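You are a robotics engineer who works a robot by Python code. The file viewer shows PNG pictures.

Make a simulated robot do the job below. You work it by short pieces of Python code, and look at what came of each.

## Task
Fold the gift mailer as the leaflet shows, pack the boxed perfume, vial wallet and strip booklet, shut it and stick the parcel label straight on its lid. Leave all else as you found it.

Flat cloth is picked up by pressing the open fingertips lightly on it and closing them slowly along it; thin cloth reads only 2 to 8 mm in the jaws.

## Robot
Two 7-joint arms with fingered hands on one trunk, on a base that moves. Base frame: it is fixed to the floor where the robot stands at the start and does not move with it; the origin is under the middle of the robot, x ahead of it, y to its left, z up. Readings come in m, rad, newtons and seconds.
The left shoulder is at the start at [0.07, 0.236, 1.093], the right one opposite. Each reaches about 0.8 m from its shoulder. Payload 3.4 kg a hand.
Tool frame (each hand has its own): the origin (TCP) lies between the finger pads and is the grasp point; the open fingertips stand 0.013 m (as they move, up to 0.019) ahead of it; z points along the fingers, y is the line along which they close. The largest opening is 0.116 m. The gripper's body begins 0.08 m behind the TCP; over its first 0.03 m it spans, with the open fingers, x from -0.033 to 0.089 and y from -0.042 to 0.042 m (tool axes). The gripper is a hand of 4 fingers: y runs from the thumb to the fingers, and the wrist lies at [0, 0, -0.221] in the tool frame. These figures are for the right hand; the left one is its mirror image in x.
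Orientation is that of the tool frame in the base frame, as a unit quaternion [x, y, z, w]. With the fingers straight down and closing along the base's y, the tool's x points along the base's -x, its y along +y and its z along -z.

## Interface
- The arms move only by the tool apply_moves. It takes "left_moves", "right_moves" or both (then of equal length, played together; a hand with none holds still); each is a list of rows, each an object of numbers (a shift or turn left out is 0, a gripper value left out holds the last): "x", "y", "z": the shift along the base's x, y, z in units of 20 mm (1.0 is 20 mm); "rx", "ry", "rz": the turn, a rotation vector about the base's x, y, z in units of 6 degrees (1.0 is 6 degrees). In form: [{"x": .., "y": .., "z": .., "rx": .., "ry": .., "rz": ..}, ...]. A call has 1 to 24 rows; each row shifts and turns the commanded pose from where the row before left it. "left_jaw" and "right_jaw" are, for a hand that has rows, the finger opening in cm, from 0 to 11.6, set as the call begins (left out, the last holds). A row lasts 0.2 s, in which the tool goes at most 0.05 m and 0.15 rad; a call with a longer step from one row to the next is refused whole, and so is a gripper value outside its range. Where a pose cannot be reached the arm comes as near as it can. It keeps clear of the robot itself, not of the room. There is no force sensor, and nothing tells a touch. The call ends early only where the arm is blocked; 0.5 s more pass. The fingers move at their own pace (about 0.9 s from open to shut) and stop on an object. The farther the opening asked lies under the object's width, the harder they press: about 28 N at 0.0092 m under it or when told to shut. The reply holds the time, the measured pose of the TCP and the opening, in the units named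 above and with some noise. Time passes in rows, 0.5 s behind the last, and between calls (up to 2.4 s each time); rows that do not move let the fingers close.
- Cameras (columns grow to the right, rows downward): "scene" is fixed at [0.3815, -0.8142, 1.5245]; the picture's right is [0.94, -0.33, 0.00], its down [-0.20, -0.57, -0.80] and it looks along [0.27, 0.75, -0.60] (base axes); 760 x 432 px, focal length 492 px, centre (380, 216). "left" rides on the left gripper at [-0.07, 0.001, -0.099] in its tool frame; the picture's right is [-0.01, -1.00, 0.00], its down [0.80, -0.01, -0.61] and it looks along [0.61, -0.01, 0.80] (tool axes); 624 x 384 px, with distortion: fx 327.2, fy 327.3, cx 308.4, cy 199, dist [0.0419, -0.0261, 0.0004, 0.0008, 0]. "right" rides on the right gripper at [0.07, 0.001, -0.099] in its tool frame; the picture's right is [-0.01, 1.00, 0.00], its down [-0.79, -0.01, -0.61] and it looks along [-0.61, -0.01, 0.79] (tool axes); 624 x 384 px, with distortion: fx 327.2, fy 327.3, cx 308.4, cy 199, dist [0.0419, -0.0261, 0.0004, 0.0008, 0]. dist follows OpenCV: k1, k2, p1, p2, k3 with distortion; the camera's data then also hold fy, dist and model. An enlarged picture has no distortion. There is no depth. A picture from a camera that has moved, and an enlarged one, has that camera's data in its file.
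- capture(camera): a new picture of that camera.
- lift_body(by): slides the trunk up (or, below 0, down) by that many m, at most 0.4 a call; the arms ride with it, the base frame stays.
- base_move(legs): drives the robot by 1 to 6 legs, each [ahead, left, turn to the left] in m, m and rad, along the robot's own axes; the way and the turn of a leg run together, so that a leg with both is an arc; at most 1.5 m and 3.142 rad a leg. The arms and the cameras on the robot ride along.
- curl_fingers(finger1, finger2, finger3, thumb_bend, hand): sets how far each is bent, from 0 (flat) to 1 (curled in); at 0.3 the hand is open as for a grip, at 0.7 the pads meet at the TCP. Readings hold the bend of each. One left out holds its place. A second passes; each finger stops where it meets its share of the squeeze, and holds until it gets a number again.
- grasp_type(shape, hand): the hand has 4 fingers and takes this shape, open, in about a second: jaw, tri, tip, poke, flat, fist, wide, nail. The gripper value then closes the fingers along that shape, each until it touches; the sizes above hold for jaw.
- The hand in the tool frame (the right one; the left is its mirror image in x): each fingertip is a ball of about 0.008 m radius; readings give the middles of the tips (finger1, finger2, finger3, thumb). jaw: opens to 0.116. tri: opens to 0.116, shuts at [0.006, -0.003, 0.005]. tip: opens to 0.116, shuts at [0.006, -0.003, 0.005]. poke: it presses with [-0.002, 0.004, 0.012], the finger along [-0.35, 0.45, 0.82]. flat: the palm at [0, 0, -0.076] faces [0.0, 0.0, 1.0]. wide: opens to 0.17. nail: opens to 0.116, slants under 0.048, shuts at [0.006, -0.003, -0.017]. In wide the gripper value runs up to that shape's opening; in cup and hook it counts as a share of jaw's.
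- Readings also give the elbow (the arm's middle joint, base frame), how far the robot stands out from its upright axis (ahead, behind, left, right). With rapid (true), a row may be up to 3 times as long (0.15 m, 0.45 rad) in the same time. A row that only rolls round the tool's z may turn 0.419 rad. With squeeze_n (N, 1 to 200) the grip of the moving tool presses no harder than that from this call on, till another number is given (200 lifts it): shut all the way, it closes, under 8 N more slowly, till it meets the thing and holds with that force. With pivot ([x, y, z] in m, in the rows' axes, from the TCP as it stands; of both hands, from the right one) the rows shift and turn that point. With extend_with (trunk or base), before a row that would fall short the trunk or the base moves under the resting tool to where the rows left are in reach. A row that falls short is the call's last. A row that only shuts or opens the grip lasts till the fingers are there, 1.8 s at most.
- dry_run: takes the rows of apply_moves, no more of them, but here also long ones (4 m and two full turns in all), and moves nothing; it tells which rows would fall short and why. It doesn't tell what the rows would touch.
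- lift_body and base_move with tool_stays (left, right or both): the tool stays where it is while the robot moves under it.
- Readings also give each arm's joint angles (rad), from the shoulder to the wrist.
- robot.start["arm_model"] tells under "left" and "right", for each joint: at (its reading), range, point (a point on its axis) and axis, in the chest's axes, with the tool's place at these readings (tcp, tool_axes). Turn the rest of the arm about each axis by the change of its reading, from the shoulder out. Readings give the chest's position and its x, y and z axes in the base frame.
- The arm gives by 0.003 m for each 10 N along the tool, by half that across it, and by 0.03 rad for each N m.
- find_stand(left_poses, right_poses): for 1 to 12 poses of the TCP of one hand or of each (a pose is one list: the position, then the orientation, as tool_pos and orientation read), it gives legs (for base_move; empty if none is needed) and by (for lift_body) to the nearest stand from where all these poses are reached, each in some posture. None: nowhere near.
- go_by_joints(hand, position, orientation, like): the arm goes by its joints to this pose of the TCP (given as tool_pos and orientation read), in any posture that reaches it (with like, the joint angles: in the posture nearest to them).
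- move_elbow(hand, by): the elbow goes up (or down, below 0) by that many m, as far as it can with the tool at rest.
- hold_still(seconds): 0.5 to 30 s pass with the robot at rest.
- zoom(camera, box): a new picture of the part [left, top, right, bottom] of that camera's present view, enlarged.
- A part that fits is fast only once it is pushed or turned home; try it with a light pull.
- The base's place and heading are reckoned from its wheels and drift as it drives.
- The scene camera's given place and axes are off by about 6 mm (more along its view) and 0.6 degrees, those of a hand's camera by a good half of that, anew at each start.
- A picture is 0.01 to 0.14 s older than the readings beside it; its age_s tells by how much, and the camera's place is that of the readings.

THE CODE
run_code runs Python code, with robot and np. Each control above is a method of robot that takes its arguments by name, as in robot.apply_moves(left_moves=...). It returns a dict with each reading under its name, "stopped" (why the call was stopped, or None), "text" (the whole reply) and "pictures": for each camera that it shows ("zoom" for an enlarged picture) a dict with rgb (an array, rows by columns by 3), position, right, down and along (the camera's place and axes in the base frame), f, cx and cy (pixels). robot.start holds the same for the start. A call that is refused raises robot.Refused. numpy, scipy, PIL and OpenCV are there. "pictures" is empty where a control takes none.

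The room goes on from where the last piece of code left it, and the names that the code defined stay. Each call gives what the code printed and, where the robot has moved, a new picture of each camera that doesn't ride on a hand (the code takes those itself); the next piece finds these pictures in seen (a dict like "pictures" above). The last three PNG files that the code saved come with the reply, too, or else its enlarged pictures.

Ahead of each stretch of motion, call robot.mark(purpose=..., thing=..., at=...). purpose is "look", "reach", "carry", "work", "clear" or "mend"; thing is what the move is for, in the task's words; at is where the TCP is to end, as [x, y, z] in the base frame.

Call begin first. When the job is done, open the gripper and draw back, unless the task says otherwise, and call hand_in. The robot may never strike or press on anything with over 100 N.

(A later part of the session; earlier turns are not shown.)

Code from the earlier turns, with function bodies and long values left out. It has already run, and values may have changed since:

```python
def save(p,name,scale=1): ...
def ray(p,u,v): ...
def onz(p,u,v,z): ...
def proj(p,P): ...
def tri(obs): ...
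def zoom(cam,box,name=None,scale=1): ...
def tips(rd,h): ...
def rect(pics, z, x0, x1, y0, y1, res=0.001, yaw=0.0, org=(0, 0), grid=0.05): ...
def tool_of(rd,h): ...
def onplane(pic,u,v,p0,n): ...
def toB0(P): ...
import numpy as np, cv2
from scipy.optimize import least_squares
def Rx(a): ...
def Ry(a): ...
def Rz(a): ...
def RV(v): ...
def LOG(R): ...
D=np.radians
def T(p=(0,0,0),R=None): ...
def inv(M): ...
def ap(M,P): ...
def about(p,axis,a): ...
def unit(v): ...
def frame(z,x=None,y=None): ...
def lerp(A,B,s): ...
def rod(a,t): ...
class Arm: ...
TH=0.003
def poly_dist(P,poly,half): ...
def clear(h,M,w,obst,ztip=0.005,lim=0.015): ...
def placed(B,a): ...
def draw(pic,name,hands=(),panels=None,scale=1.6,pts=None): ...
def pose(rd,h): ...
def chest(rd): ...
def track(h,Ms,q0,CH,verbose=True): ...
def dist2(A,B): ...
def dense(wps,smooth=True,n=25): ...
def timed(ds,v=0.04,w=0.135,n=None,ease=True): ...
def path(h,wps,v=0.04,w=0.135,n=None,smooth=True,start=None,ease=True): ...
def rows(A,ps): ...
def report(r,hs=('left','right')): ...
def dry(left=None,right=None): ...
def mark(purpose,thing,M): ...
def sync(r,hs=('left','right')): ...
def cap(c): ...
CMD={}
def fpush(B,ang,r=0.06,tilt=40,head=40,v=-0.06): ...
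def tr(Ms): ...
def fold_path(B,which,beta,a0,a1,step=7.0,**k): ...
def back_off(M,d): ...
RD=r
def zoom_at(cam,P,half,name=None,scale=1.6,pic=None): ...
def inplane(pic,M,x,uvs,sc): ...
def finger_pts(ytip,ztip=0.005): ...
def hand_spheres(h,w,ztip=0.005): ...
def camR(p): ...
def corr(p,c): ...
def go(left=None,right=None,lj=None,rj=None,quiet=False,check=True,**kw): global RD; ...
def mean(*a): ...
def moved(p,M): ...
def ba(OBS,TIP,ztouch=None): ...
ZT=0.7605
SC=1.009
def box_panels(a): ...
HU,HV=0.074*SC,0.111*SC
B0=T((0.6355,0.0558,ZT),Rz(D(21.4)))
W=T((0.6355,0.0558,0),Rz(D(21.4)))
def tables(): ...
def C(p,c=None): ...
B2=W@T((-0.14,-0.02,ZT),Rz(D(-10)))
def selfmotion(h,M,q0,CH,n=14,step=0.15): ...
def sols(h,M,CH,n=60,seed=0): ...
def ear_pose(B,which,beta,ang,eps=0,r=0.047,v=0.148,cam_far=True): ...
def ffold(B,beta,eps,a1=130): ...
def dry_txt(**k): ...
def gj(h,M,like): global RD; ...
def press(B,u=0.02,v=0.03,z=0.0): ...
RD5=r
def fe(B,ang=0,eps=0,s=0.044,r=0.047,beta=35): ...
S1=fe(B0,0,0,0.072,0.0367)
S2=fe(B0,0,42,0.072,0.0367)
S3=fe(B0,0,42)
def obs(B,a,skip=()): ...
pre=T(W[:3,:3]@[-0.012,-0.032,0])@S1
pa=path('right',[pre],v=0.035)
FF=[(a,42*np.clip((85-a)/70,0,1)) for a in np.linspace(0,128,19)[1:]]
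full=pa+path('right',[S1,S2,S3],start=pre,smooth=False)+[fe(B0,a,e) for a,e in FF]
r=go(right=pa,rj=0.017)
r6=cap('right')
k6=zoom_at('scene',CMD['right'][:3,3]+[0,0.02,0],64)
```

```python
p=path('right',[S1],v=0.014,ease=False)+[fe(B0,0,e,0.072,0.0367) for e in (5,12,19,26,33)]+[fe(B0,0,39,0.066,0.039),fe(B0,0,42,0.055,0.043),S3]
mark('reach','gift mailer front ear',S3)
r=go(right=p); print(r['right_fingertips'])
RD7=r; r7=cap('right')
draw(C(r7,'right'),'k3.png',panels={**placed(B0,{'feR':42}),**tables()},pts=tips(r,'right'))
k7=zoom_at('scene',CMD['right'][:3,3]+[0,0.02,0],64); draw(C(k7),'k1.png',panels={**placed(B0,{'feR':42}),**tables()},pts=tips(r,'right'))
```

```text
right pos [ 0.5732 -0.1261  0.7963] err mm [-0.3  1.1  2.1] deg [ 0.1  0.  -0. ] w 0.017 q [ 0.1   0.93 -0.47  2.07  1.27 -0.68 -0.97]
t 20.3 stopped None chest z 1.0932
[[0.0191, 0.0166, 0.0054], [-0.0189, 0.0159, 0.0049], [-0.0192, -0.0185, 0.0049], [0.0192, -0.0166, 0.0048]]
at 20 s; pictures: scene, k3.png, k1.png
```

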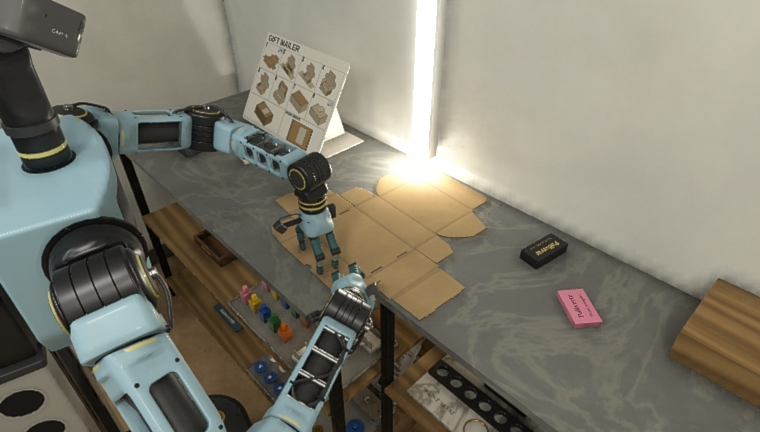

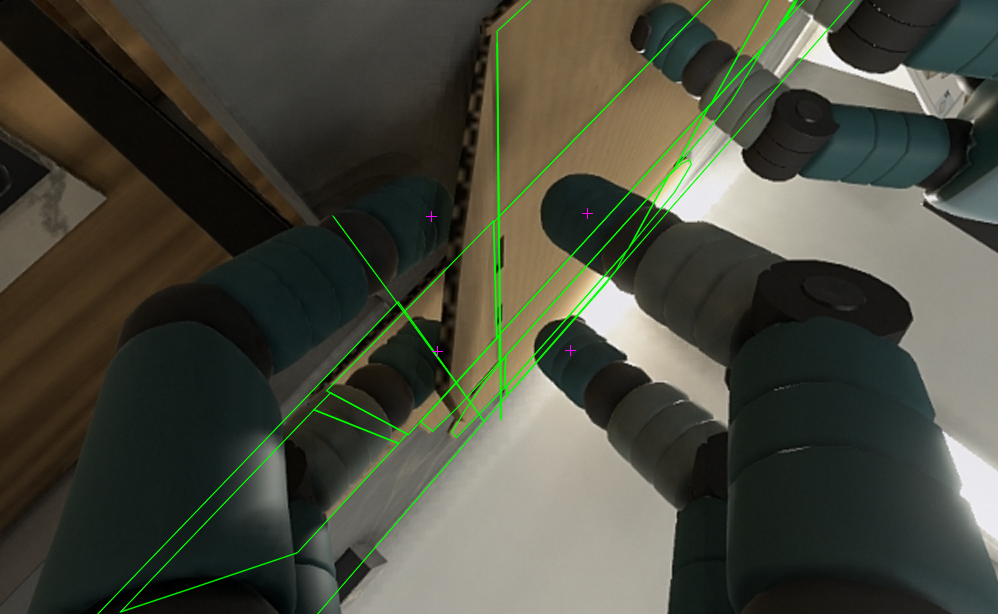

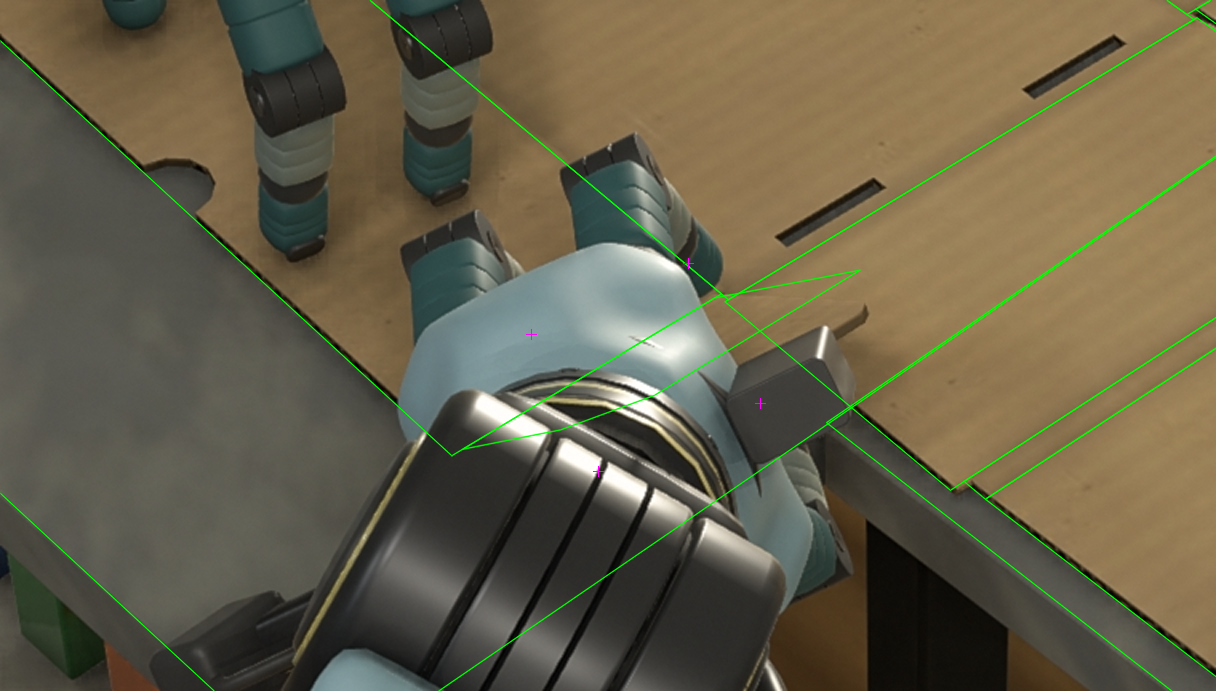

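```python
def wall_pinch(B,ang=90,v0=0.055,r=0.048,beta=15,up=0.0):
    b=D(beta); d=np.array([np.cos(b),-np.sin(b),0]); x=np.array([-np.sin(b),-np.cos(b),0])  # left hand, camera toward +v
    G=T((-(HU+r),v0,TH/2),frame(d,x=x))@T((0,0,-0.005-up))
    return B@about((-HU,0,TH/2),(0,1,0),D(ang))@G
Lw=wall_pinch(B2,up=0.085)
up1=T((0,0,0.012))@CMD['left']; up2=T((0,0,0.04))@CMD['left']; up3=T((0,0.005,0.075))@CMD['left']
pL=[up1,up2,up3]+path('left',[Lw],start=up3)
Bs=timed(dense([B0,B2]),v=0.016,w=0.05)
pR=[S3]*3+[fe(B,0,42) for B in Bs]
print(len(pL),len(pR),dry_txt(left=pL),dry_txt(right=pR+[fe(B2,a,e) for a,e in FF]))
def hh(ML,wl,MR,wr):
    SL,NL=hand_spheres('left',wl); SR,NR=hand_spheres('right',wr)
    d=np.linalg.norm(ap(ML,SL[:,:3])[:,None]-ap(MR,SR[:,:3])[None],axis=-1)-SL[:,3][:,None]-SR[:,3][None]
    i,j=np.unravel_index(d.argmin(),d.shape); return round(d.min()*1000),NL[i],NR[j]
print([hh(a,0.04,b,0.003)[0] for a,b in zip(pL,pR+[pR[-1]]*10)])
print([hh(Lw,0.04,fe(B2,a,e),0.003)[0] for a,e in FF])
mark('carry','gift mailer blank',pR[-1])
r=go(left=pL,right=pR,lj=0.045,rj=0.0,squeeze_n=20); print(r['right_fingertips'])
RD8=r; r8=cap('right'); l8=cap('left')
A8={'feR':42}
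draw(C(r8,'right'),'k3.png',panels={**placed(B2,A8),**tables()},pts=tips(r,'right'))
draw(C(l8,'left'),'k2.png',panels={**placed(B2,A8),**tables()})
k8=zoom('scene',[215,170,455,350]); draw(C(k8),'k1.png',panels={**placed(B2,A8),**tables()})
```

```text
16 13 every row is in reach right hand would fall short: row 7, 8, 9 (row 7: joint 4 at its end (1 is at the shoulder); short by 0.031 m and 0.035 rad; another posture of the arm reaches the last pose; with extend_with the robot looks for a place from which 
[76, 80, 96, 103, 112, 120, 129, 139, 149, 159, 169, 179, 186, 188, 192, 194]
[189, 185, 187, 190, 193, 195, 195, 197, 198, 199, 201, 201, 201, 201, 201, 201, 202, 203]
Traceback (most recent call last):
  File "code35", line 19, in <module>
    r=go(left=pL,right=pR,lj=0.045,rj=0.0,squeeze_n=20); print(r['right_fingertips'])
RuntimeError: not moved; dry run says: right hand would fall short: row 11, 12, 13 (row 11: joint 4 at its end (1 is at the shoulder); short by 0.005 m and 0.0 rad; the last pose is in reach with the trunk moved by 0.05 m; with extend_with the robot looks for a place from which the rows are in reach)
left fingertips at the last pose, as now bent (base frame): [[0.377, 0.056, 0.887], [0.385, 0.02, 0.896], [0.475, 0.038, 0.896], [0.468, 0.073, 0.887]]
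right fingertips at the last pose, as now bent (base frame): [[0.403, -0.164, 0.796],
at 20 s; pictures: scene
```

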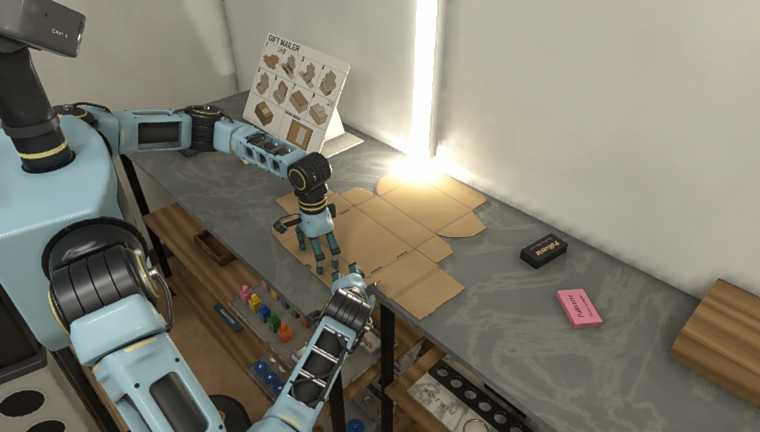

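```python
Ba=W@T((-0.09,-0.013,ZT),Rz(D(-6)))
Lw=wall_pinch(Ba,up=0.085)
pL=[up1,up2,up3]+path('left',[Lw],start=up3)
Bs=timed(dense([B0,Ba]),v=0.013,w=0.05)
pR=[S3]*3+[fe(B,0,42) for B in Bs]
t=dry_txt(right=pR+[fe(Ba,a,e) for a,e in FF]); print(len(pL),len(pR),dry_txt(left=pL),t)
assert t.startswith('every')
mark('carry','gift mailer blank',pR[-1])
r=go(left=pL,right=pR,lj=0.045,rj=0.0,squeeze_n=20); print(r['right_fingertips'])
RD8=r; r8=cap('right'); l8=cap('left')
A8={'feR':42}
draw(C(r8,'right'),'k3.png',panels={**placed(Ba,A8),**tables()},pts=tips(r,'right'))
draw(C(l8,'left'),'k2.png',panels={**placed(Ba,A8),**tables()})
k8=zoom('scene',[215,170,455,350]); draw(C(k8),'k1.png',panels={**placed(Ba,A8),**tables()})
```

```text
16 11 every row is in reach every row is in reach
left pos [0.4644 0.0663 0.8949] err mm [ 0.7 -0.2 -2. ] deg [ 0. -0.  0.] w 0.0448 q [ 1.34  0.82 -1.27  2.08  1.57 -1.51 -1.85]
right pos [ 0.4761 -0.163   0.7945] err mm [0.5 1.6 0.3] deg [0.2 0.4 0.1] w 0.0083 q [-0.58  1.16 -0.12  2.43  0.88 -0.42 -0.59]
t 24.1 stopped None chest z 1.0933
[[0.0191, 0.0037, 0.0025], [-0.0193, 0.0011, 0.0014], [-0.0191, -0.0124, 0.0033], [0.019, -0.0091, 0.0021]]
at 24 s; pictures: scene, k3.png, k2.png, k1.png
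```

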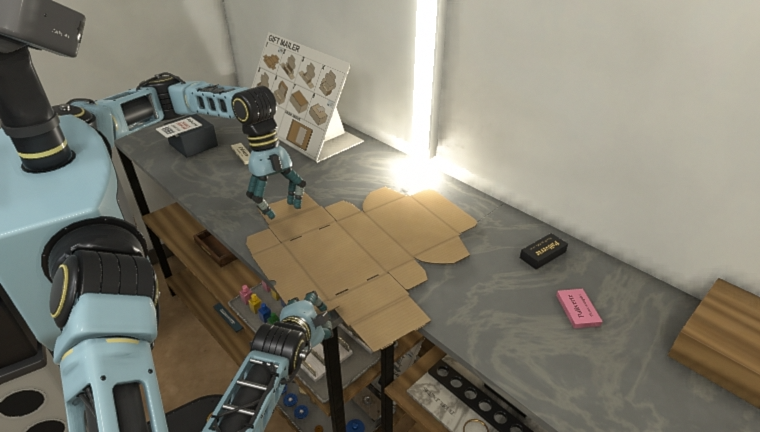

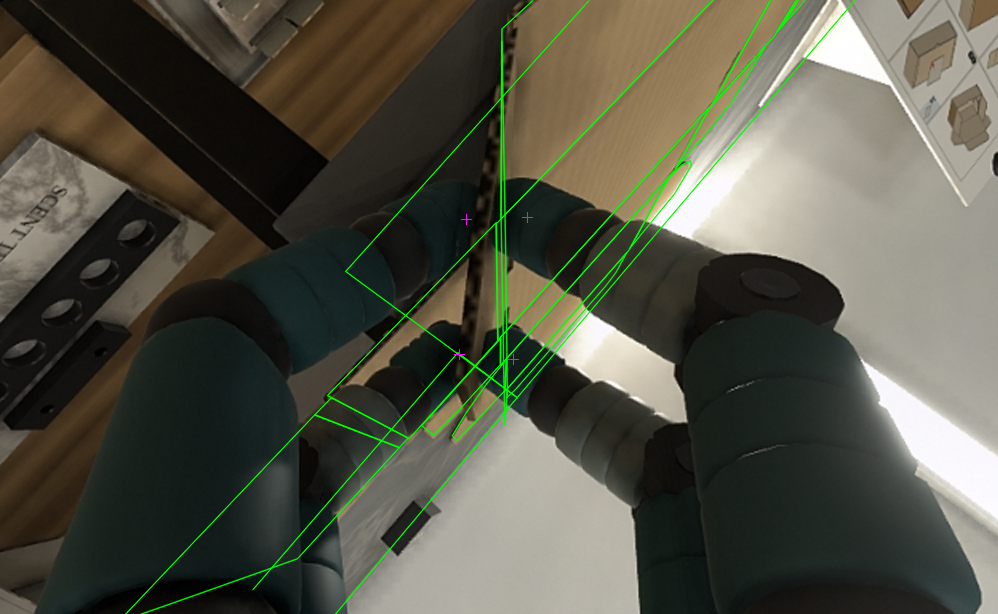

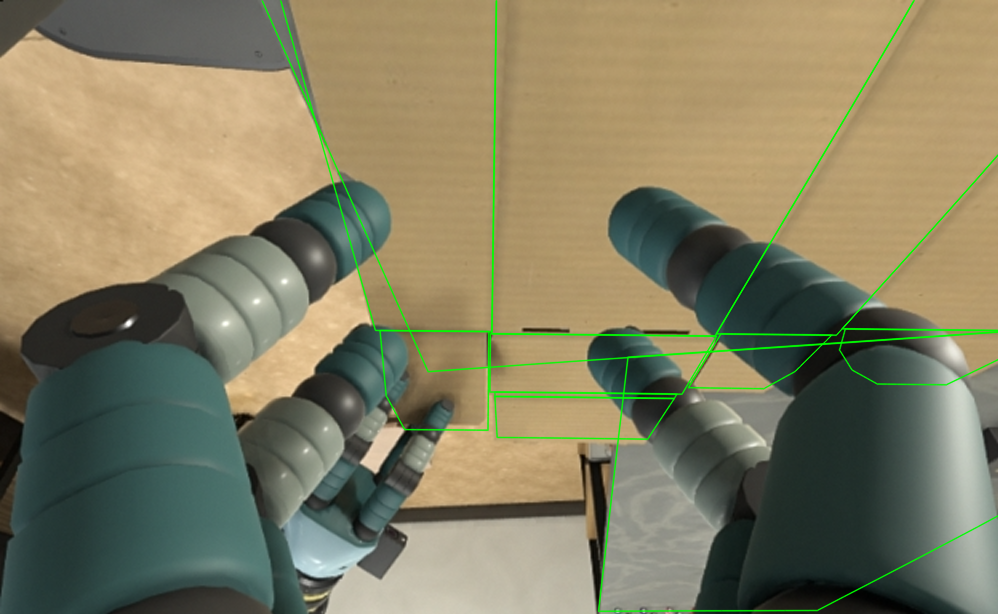

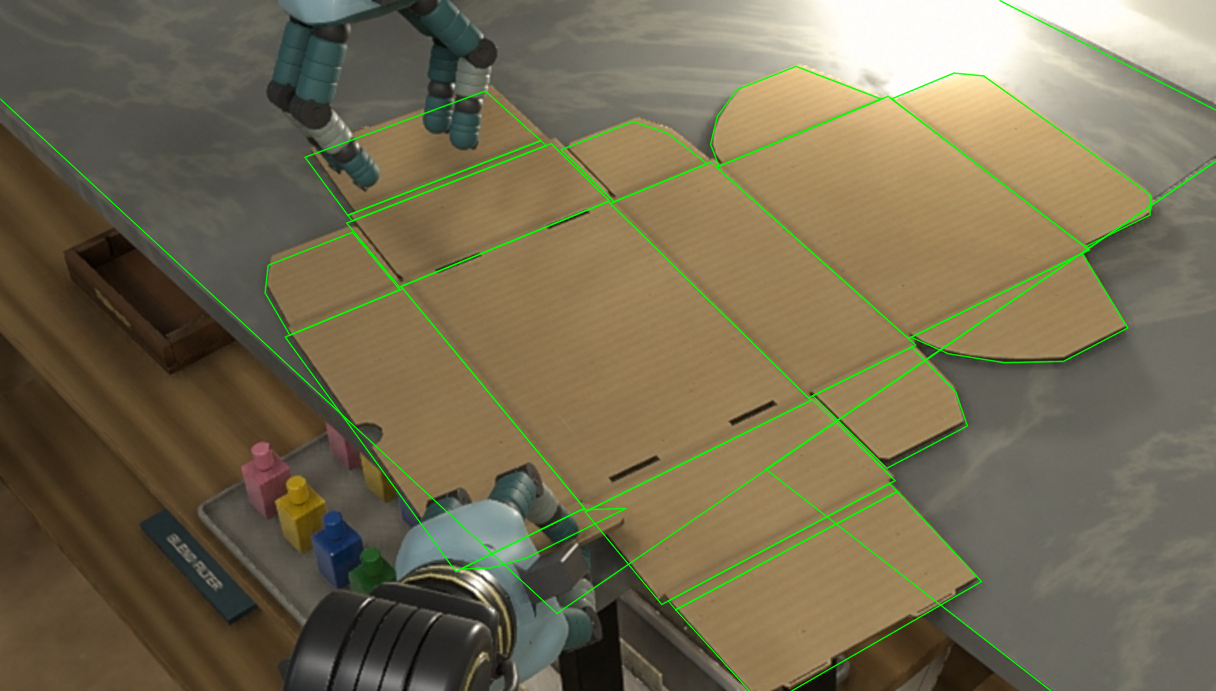

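```python
p=[fe(Ba,a,e) for a,e in FF]
p=timed(dense([CMD['right']]+p,smooth=False,n=4),v=0.03,w=0.135)
mark('work','gift mailer front wall',p[-1])
r=go(right=p); print(r['right_fingertips'])
RD9=r; r9=cap('right'); l9=cap('left')
A9={'front':128}
draw(C(r9,'right'),'k3.png',panels={**placed(Ba,A9)},pts=tips(r,'right'))
draw(C(l9,'left'),'k2.png',panels={**placed(Ba,A9)})
k9=zoom('scene',[215,170,455,350]); draw(C(k9),'k1.png',panels={**placed(Ba,A9)})
```

```text
right pos [ 0.5579 -0.156   0.8063] err mm [ 1.3 -0.8  5. ] deg [ 0.6 -0.1 -0.1] w 0.0102 q [ 0.7   0.63 -0.67  1.2   1.95 -1.74  0.65]
t 28.4 stopped None chest z 1.0934
[[0.0191, 0.0011, 0.0014], [-0.0188, 0.0023, 0.0025], [-0.0191, -0.0111, 0.0032], [0.018, -0.0121, 0.0022]]
at 28 s; pictures: scene, k3.png, k2.png, k1.png
```

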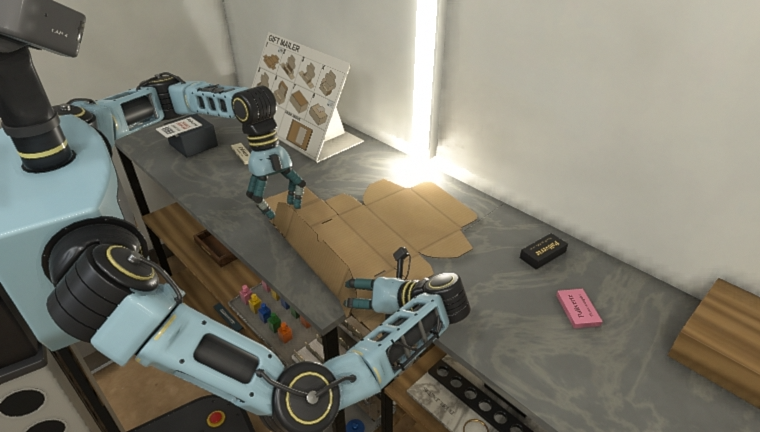

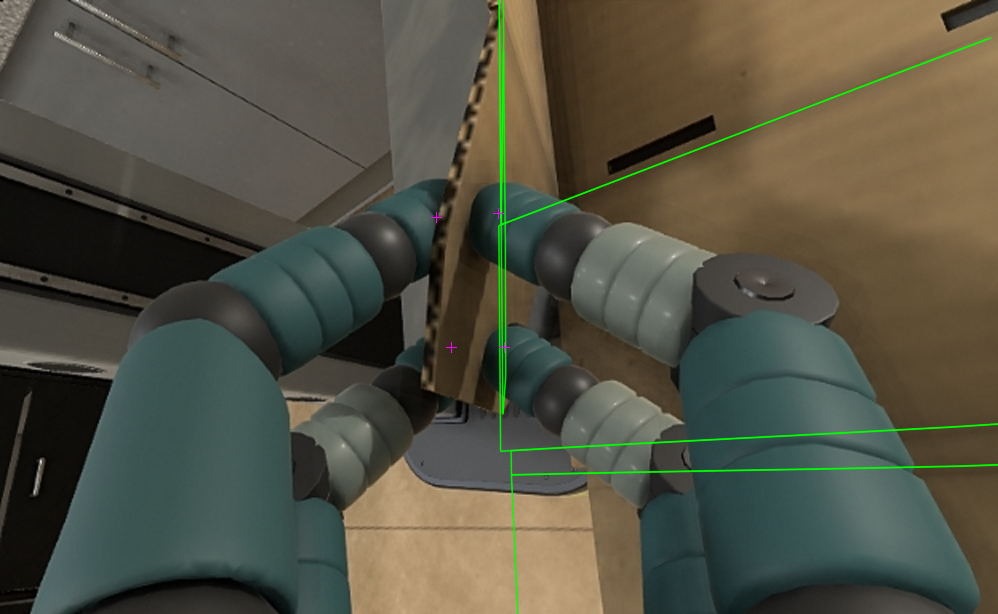

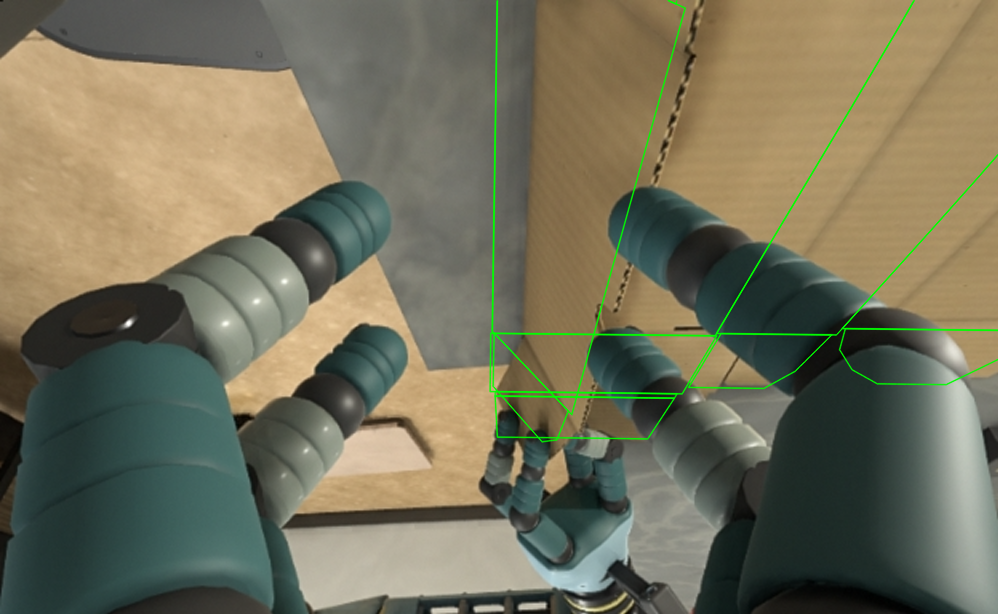

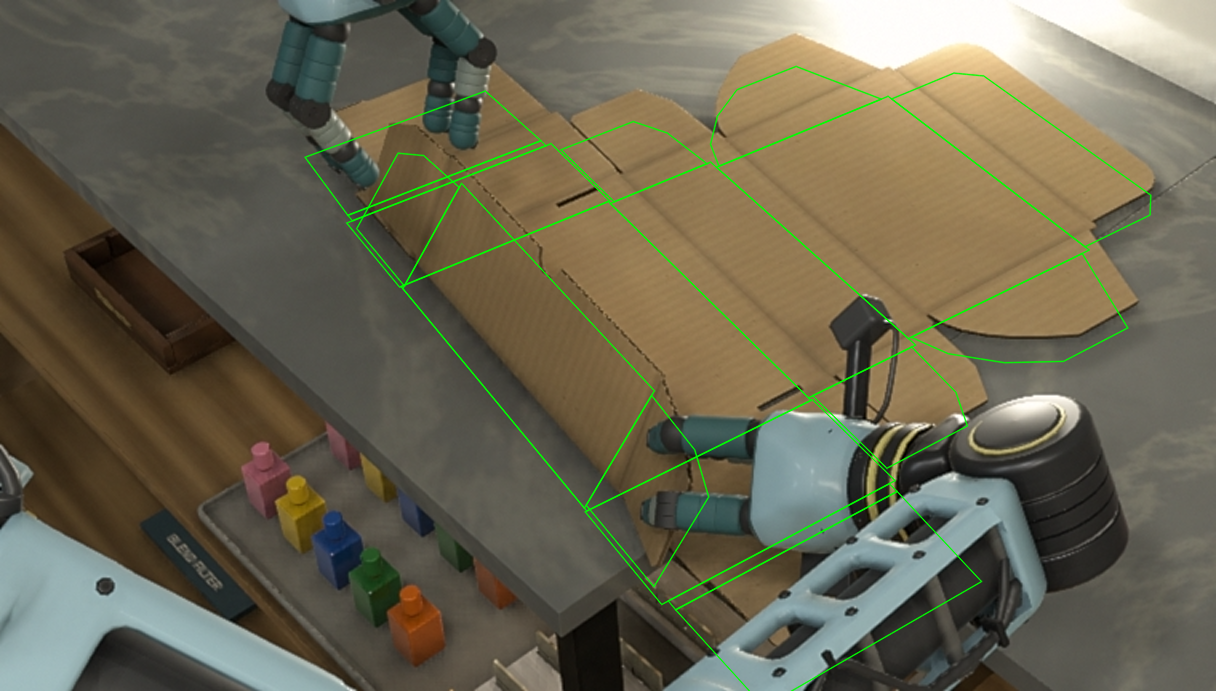

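```python
lib4=r'''
def LM(name):
    s=1 if name.endswith('L') else -1; n=name[:-1]
    t={'slotF':('floor',-.039,.108),'slotB':('floor',.039,.108),'floorF':('floor',-.074,.112),'floorB':('floor',.074,.112),
       'frontTop':('front',-.151,.111),'notch':('front',-.151,.0098),'backTop':('back',.152,.111),'lidTop':('lid',.296,.104),'lidBase':('lid',.152,.104),
       'wingA':('wing%s',.265,.172),'wingB':('wing%s',.214,.172),'feA':('fe%s',-.133,.18),'feB':('fe%s',-.145,.156),'feLow':('fe%s',-.079,.18),
       'beA':('be%s',.134,.181),'beB':('be%s',.146,.156),'beLow':('be%s',.080,.181),'outF':('out%s',-.075,.191),'outB':('out%s',.075,.191),
       'inF':('in%s',-.068,.273),'inB':('in%s',.068,.273),'tabF':('in%s',-.038,.276),'tabB':('in%s',.038,.276),'flapT':('flap',.367,.082),'flapS':('flap',.349,.1)}[n]
    p=t[0]%name[-1] if '%' in t[0] else t[0]
    return p,np.array([t[1]*SC,s*t[2]*SC,0.0])
def lmpos(B,a,name,dz=0.0):
    p,x=LM(name); return ap(B@box_panels(a)[p][0],x+[0,0,dz])
def fit(B,a,obs_,free=(),tilt=False,fixB=False):
    # obs_: (corrected picture, scale, landmark, (u,v))
    def unpack(x):
        b=dict(a); b.update({k:a.get(k,0)+x[6+i]*100 for i,k in enumerate(free)})
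        Bn=T(B[:3,3]+[x[0],x[1],x[3]],Rz(x[2])@B[:3,:3]@RV([x[4],x[5],0])); return Bn,b
    def f(x):
        Bn,b=unpack(x); res=[]
        for p,s,n,uv in obs_:
            P=lmpos(Bn,b,n,0.001); res+=list((proj(p,P)[0]-np.array(uv)/s)/p['f']*np.linalg.norm(P-p['position'])*1000)
        res+=list(x[:3]*(1e5 if fixB else 10))+list(x[3:6]*(30 if tilt else 1e5))+list(x[6:]*0.3)
        return np.array(res)
    s=least_squares(f,np.zeros(6+len(free)),x_scale=0.01); Bn,b=unpack(s.x)
    e=np.hypot(*s.fun[:2*len(obs_)].reshape(-1,2).T)
    w=inv(W)@Bn; print('box W',np.round(w[:3,3],4),'yaw %.1f'%np.degrees(np.arctan2(w[1,0],w[0,0])),'tilt',np.round(np.degrees(s.x[4:6]),1),{k:round(float(v),1) for k,v in b.items()})
    print('resid mm',{o[2]:round(float(x),1) for o,x in zip(obs_,e)})
    return Bn,b
def show(B,a,cams=('scene','left','right'),box=None,lines=True):
    global PIC
    PIC={}
    for i,c in enumerate(cams):
        if c=='scene':
            p=zoom('scene',box) if box else zoom_at('scene',ap(B,[0.02,0,0.08]),125)
        else: p=cap(c)
        PIC[c]=C(p,c); draw(PIC[c],'v_%s.png'%c,panels=placed(B,a) if lines else None)
'''
open('lib4.py','w').write(lib4); exec(lib4)
K=C(k9)
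Bb,ab=fit(Ba,{'front':120},[(K,1.6,'wingAR',(1138,301)),(K,1.6,'wingBR',(1080,336)),(K,1.6,'wingBL',(737,62)),(K,1.6,'wingAL',(797,34)),(K,1.6,'beBL',(675,101)),(K,1.6,'beAL',(641,90)),(K,1.6,'slotBL',(580,196)),(K,1.6,'slotBR',(780,398)),(K,1.6,'inBL',(498,70)),
 (K,1.6,'frontTopR',(665,376)),(K,1.6,'notchR',(562,270)),(K,1.6,'notchL',(542,249)),(K,1.6,'feBL',(415,124)),(K,1.6,'feAL',(388,124))],free=('front',))
hinge=ap(Bb,[-HU,0,TH/2]); ax=Bb[:3,1]
Mn=T((0,0,0.004))@CMD['right']
print(np.round(ap(inv(Bb),tips(RD9,'right')),4))
```

```text
box W [-0.0666 -0.0026  0.7605] yaw -4.6 tilt [ 0. -0.] {'front': 113.5}
resid mm {'wingAR': 5.4, 'wingBR': 6.8, 'wingBL': 6.3, 'wingAL': 8.4, 'beBL': 7.3, 'beAL': 7.7, 'slotBL': 4.0, 'slotBR': 6.8, 'inBL': 3.7, 'frontTopR': 10.9, 'notchR': 5.9, 'notchL': 3.5, 'feBL': 6.2, 'feAL': 7.4}
[[-0.0592 -0.1606  0.057 ]
 [-0.0782 -0.1807  0.031 ]
 [-0.0891 -0.1801  0.0387]
 [-0.0704 -0.1604  0.064 ]]
at 28 s; pictures: none, as the robot has not moved
```

```python
O9=[(K,1.6,'wingAR',(1138,301)),(K,1.6,'wingBR',(1080,336)),(K,1.6,'wingBL',(737,62)),(K,1.6,'wingAL',(797,34)),(K,1.6,'beBL',(675,101)),(K,1.6,'beAL',(641,90)),(K,1.6,'slotBL',(580,196)),(K,1.6,'slotBR',(780,398)),(K,1.6,'inBL',(498,70)),
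 (K,1.6,'frontTopR',(665,376)),(K,1.6,'notchR',(562,270)),(K,1.6,'notchL',(542,249)),(K,1.6,'feBL',(415,124)),(K,1.6,'feAL',(388,124)),(C(r9,'right'),1.6,'slotFR',(662,144))]
Bb,ab=fit(Ba,{'front':120},O9,free=('front','back','lid'),tilt=True)
save(k9,'k1.png',1.6)
zz=zoom('scene',[280,240,400,330],'k2.png',1.6)
draw(K,'k3.png',panels=placed(Bb,ab))
```

```text
box W [-0.0701 -0.0103  0.7628] yaw -3.8 tilt [2.9 2.2] {'front': 109.2, 'back': 7.6, 'lid': -6.7}
resid mm {'wingAR': 1.9, 'wingBR': 0.5, 'wingBL': 4.1, 'wingAL': 1.6, 'beBL': 0.5, 'beAL': 1.1, 'slotBL': 4.3, 'slotBR': 2.0, 'inBL': 6.8, 'frontTopR': 2.3, 'notchR': 1.6, 'notchL': 0.2, 'feBL': 2.4, 'feAL': 2.6, 'slotFR': 2.4}
at 28 s; pictures: k1.png, k2.png, k3.png
```

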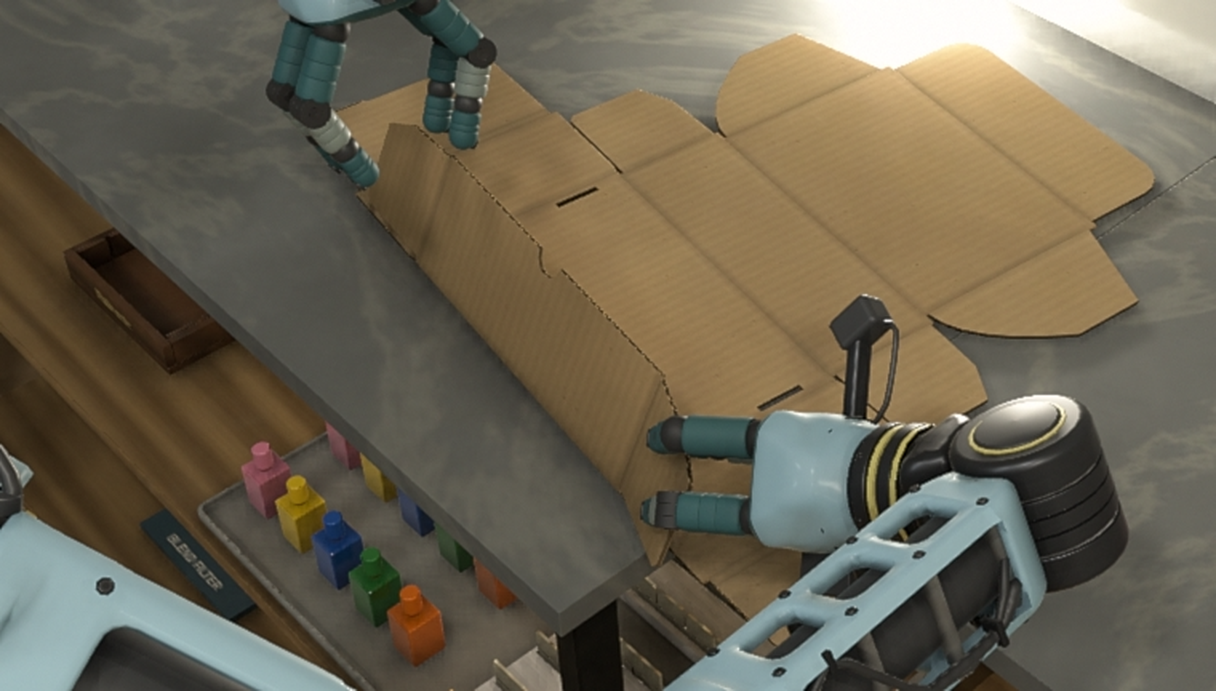

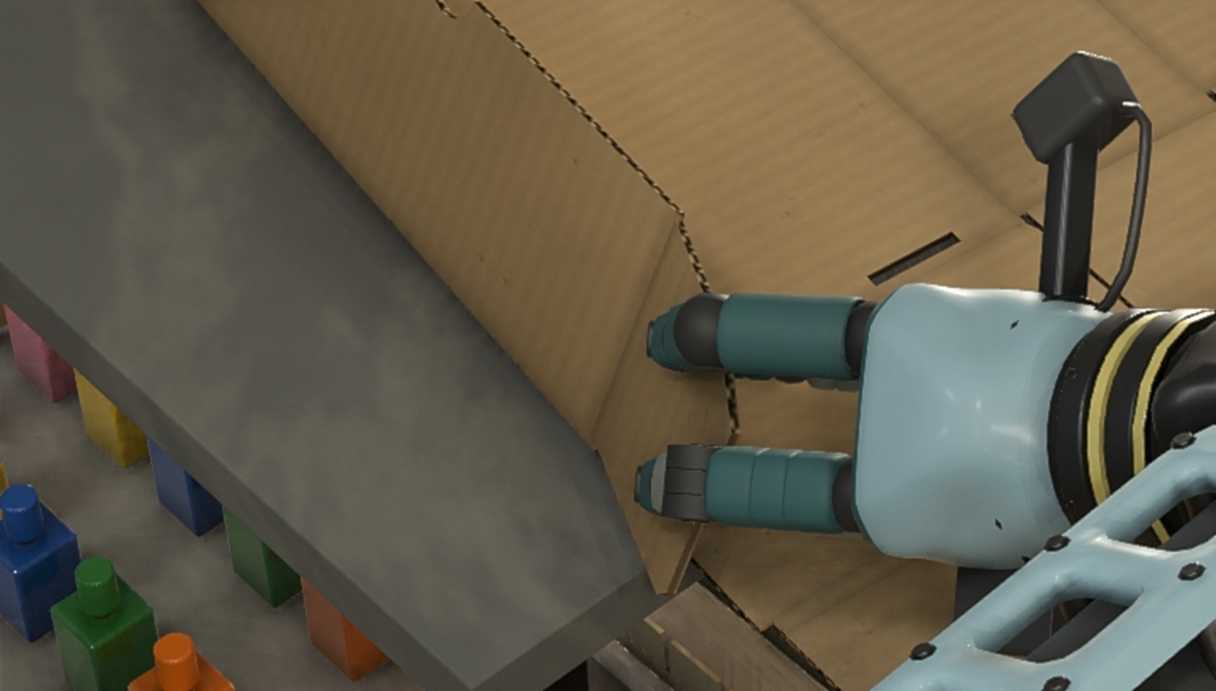

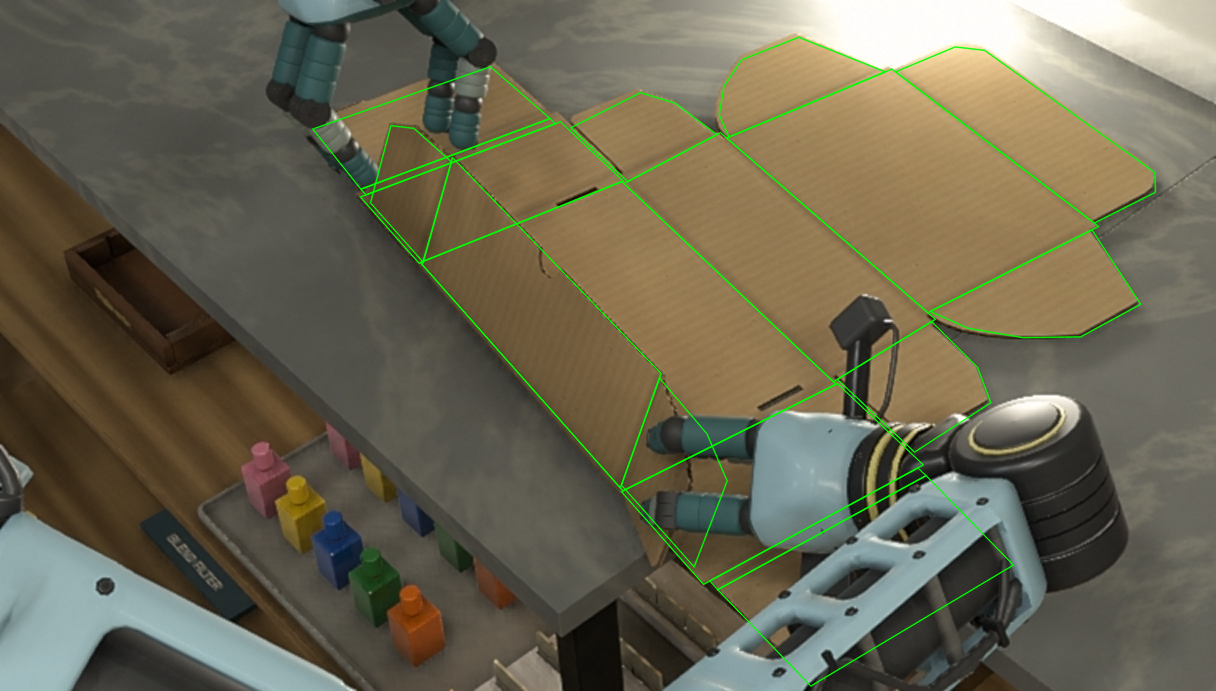

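```python
Bb=W@T((-0.069,-0.006,ZT),Rz(D(-4.3)))
Mt=T((0,0,0.004))@fe(Bb,88,-8,s=0.05)
p=path('right',[Mt],v=0.02,w=0.12)
print([clear('right',M,0.04,obs(Bb,{'front':100},('feR','front')),lim=0.006) for M in p])
mark('clear','gift mailer front wall',Mt)
r=go(right=p,rj=0.04); print(r['right_fingertips'])
show(Bb,{'front':90},box=[215,170,455,350])
```

```text
[[('outR', 'f-1+1_2', 0), ('spR', 'f-1+1_1', 4), ('inR', 'f-1+1_1', 5)], [('outR', 'f-1+1_2', 4)], [], [], [], [], []]
right pos [ 0.5419 -0.1574  0.8157] err mm [-0.   0.5  0.1] deg [ 0.2 -0.1 -0.3] w 0.0398 q [ 0.26  0.95 -0.44  1.87  1.82 -1.15  0.37]
t 30.4 stopped None chest z 1.0936
[[0.0191, 0.0281, 0.0038], [-0.0186, 0.028, 0.0056], [-0.0183, -0.028, 0.0044], [0.0194, -0.028, 0.0042]]
at 30 s; pictures: scene, v_scene.png, v_left.png, v_right.png
```

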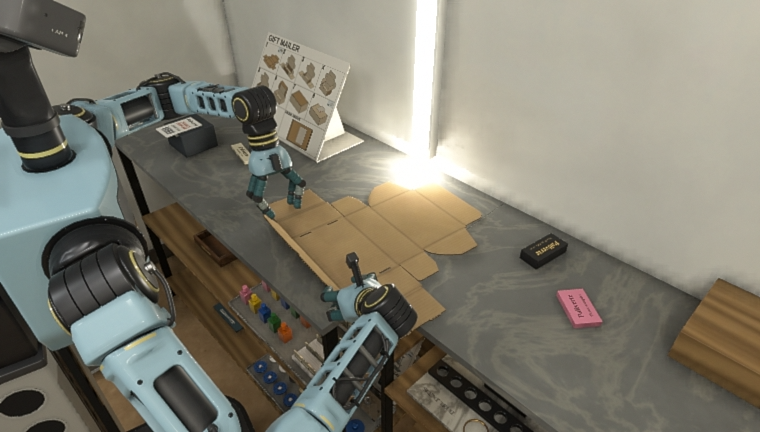

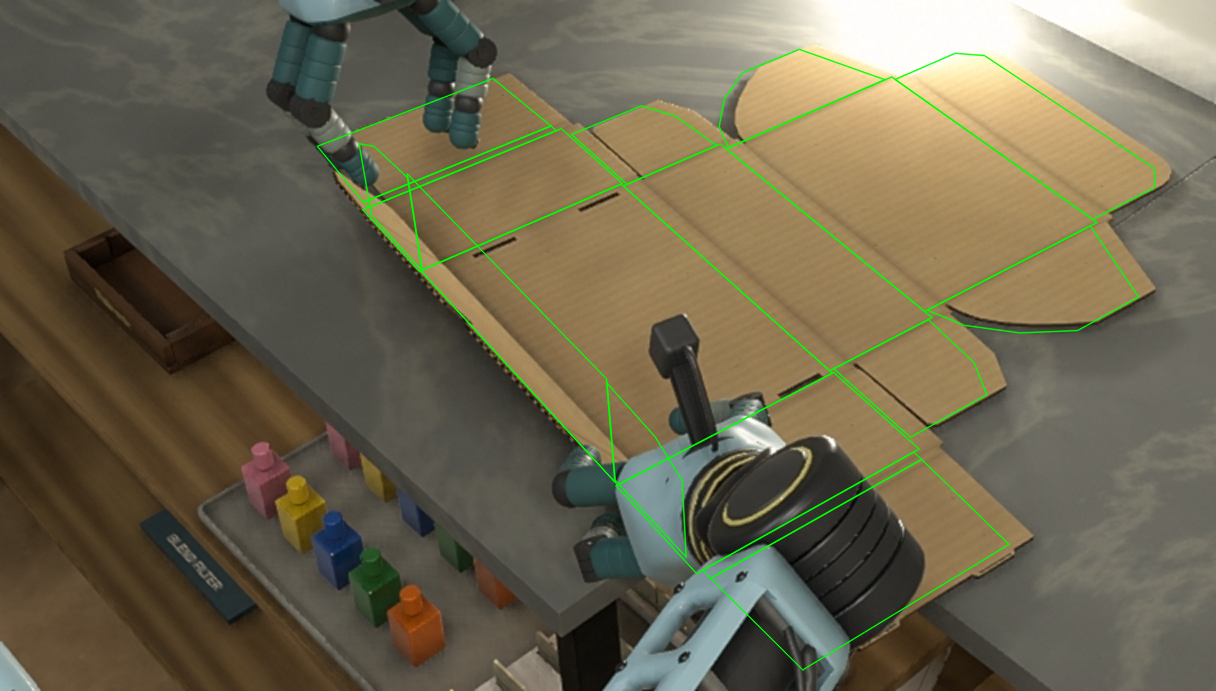

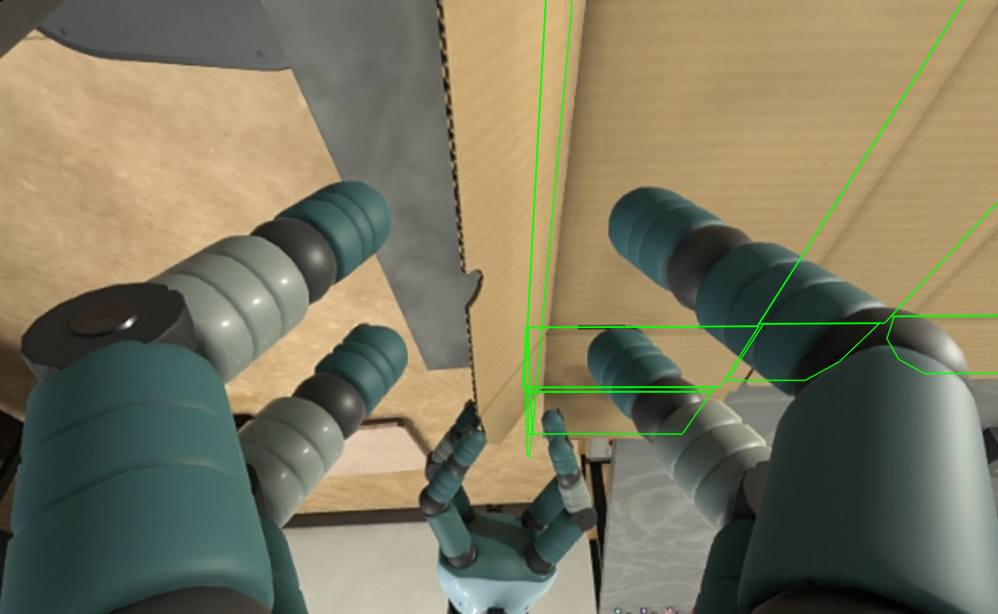

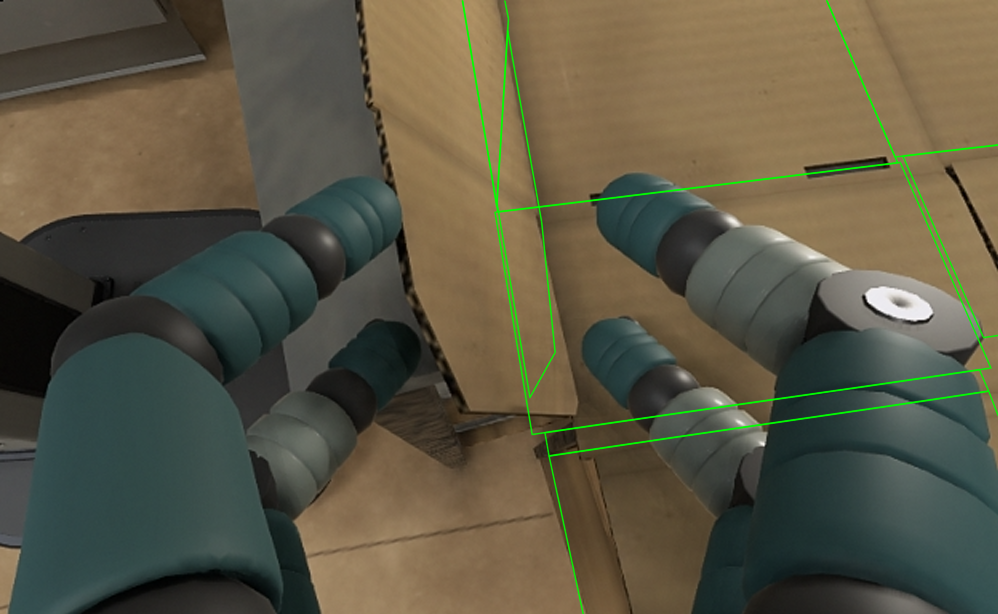

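```python
S,L_,R_=PIC['scene'],PIC['left'],PIC['right']
O=[(S,1.6,'wingAR',(1155,290)),(S,1.6,'wingBR',(1095,322)),(S,1.6,'slotBL',(598,202)),(S,1.6,'slotFL',(494,247)),(S,1.6,'slotBR',(799,385)),(S,1.6,'inBR',(1032,538)),(S,1.6,'inBL',(510,73)),(S,1.6,'beAR',(1006,385)),
(L_,1.6,'notchL',(465,272)),(L_,1.6,'notchR',(467,309)),(R_,1.6,'frontTopR',(370,106)),(R_,1.6,'slotBR',(846,167)),(R_,1.6,'feAR',(462,411))]
Bc,ac=fit(Bb,{'front':60},O,free=('front','feR'))
print(clear('right',pose(RD,'right'),0.04,placed(Bc,ac),lim=0.02))
zoom('right',[190,70,350,270],'k1.png',1.8); zoom('left',[250,220,390,320],'k2.png',1.8)
```

```text
box W [-0.0566 -0.0114  0.7605] yaw -4.0 tilt [ 0. -0.] {'front': 53.5, 'feR': -0.4}
resid mm {'wingAR': 1.7, 'wingBR': 1.6, 'slotBL': 0.7, 'slotFL': 0.9, 'slotBR': 2.6, 'inBR': 1.8, 'inBL': 1.2, 'beAR': 1.8, 'notchL': 2.4, 'notchR': 1.1, 'frontTopR': 1.4, 'feAR': 2.9}
[('feR', 'f+1-1_2', 1)]
at 30 s; pictures: k1.png, k2.png
```

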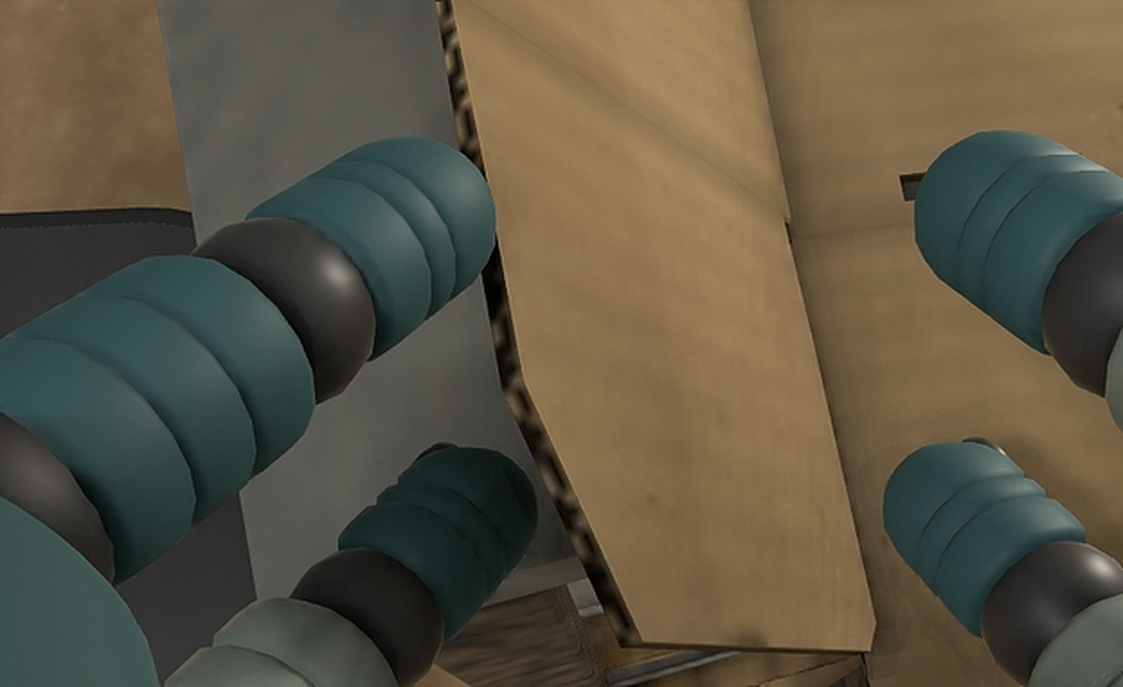

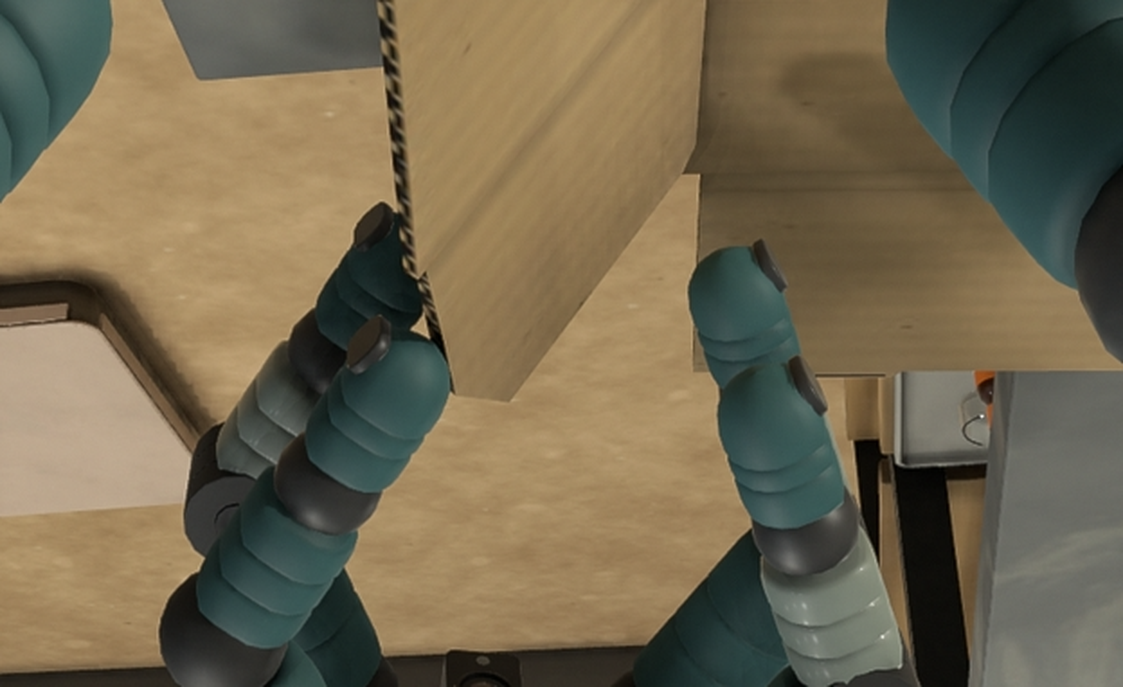

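```python
def side_press(B,z=0.0,v=0.238): return B@T((0,v,TH+0.013+z),frame((0,0,-1),x=(0,-1,0)))
def fpush(B,ang,beta,v,r=0.058,w=0.04,off=0.0095):
    a=D(ang); b=D(beta); R=frame((0,np.cos(b),-np.sin(b)),y=(1,0,0))
    tip=np.array([-HU,v,TH/2])+r*np.array([-np.cos(a),0,np.sin(a)])+off*np.array([-np.sin(a),0,-np.cos(a)])
    return B@T(tip-R@[0.019,-(w/2+0.008),0.005],R)
keys=[(56,38,-0.125,0.07),(60,42,-0.09,0.066),(72,50,-0.075,0.064),(90,62,-0.06,0.062),(110,74,-0.05,0.06),(130,84,-0.045,0.058),(145,90,-0.045,0.058),(155,90,-0.045,0.058)]
for k in keys:
    M=fpush(Bc,k[0],k[1],k[2],k[3]); print(k,clear('right',M,0.04,obs(Bc,{'front':k[0]}),lim=0.008),hh(side_press(Bc),0.102,M,0.04))
pR=path('right',[fpush(Bc,*k) for k in keys],v=0.02,w=0.12)
pL=path('left',[side_press(Bc,0.05),side_press(Bc,0.008)],v=0.035)+[side_press(Bc,0.001),side_press(Bc,-0.003)]
print(len(pL),len(pR),dry_txt(left=pL),dry_txt(right=pR))
print([clear('left',M,0.102,placed(Bc,ac),lim=0.015) for M in pL[:-3]])
```

```text
(56, 38, -0.125, 0.07) [('front', 'f+1-1_2', 7), ('feR', 'f+1-1_2', 0)] (316, 'pod', 'f+1+1_2')
(60, 42, -0.09, 0.066) [('front', 'f+1-1_2', 0), ('feR', 'f+1-1_1', 5)] (281, 'pod', 'f+1+1_2')
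(72, 50, -0.075, 0.064) [('front', 'f+1-1_2', 0)] (264, 'pod', 'f+1+1_2')
(90, 62, -0.06, 0.062) [('front', 'f-1-1_2', 0)] (244, 'pod', 'cam')
(110, 74, -0.05, 0.06) [('front', 'f-1-1_2', -4)] (205, 'pod', 'cam')
(130, 84, -0.045, 0.058) [('front', 'f-1-1_2', -3)] (175, 'pod', 'cam')
(145, 90, -0.045, 0.058) [('front', 'f+1-1_2', 0)] (161, 'pod', 'cam')
(155, 90, -0.045, 0.058) [('front', 'f+1-1_2', 0)] (161, 'pod', 'cam')
11 12 every row is in reach every row is in reach
[[], [], [], [], [], [], [], []]
at 30 s; pictures: scene
```

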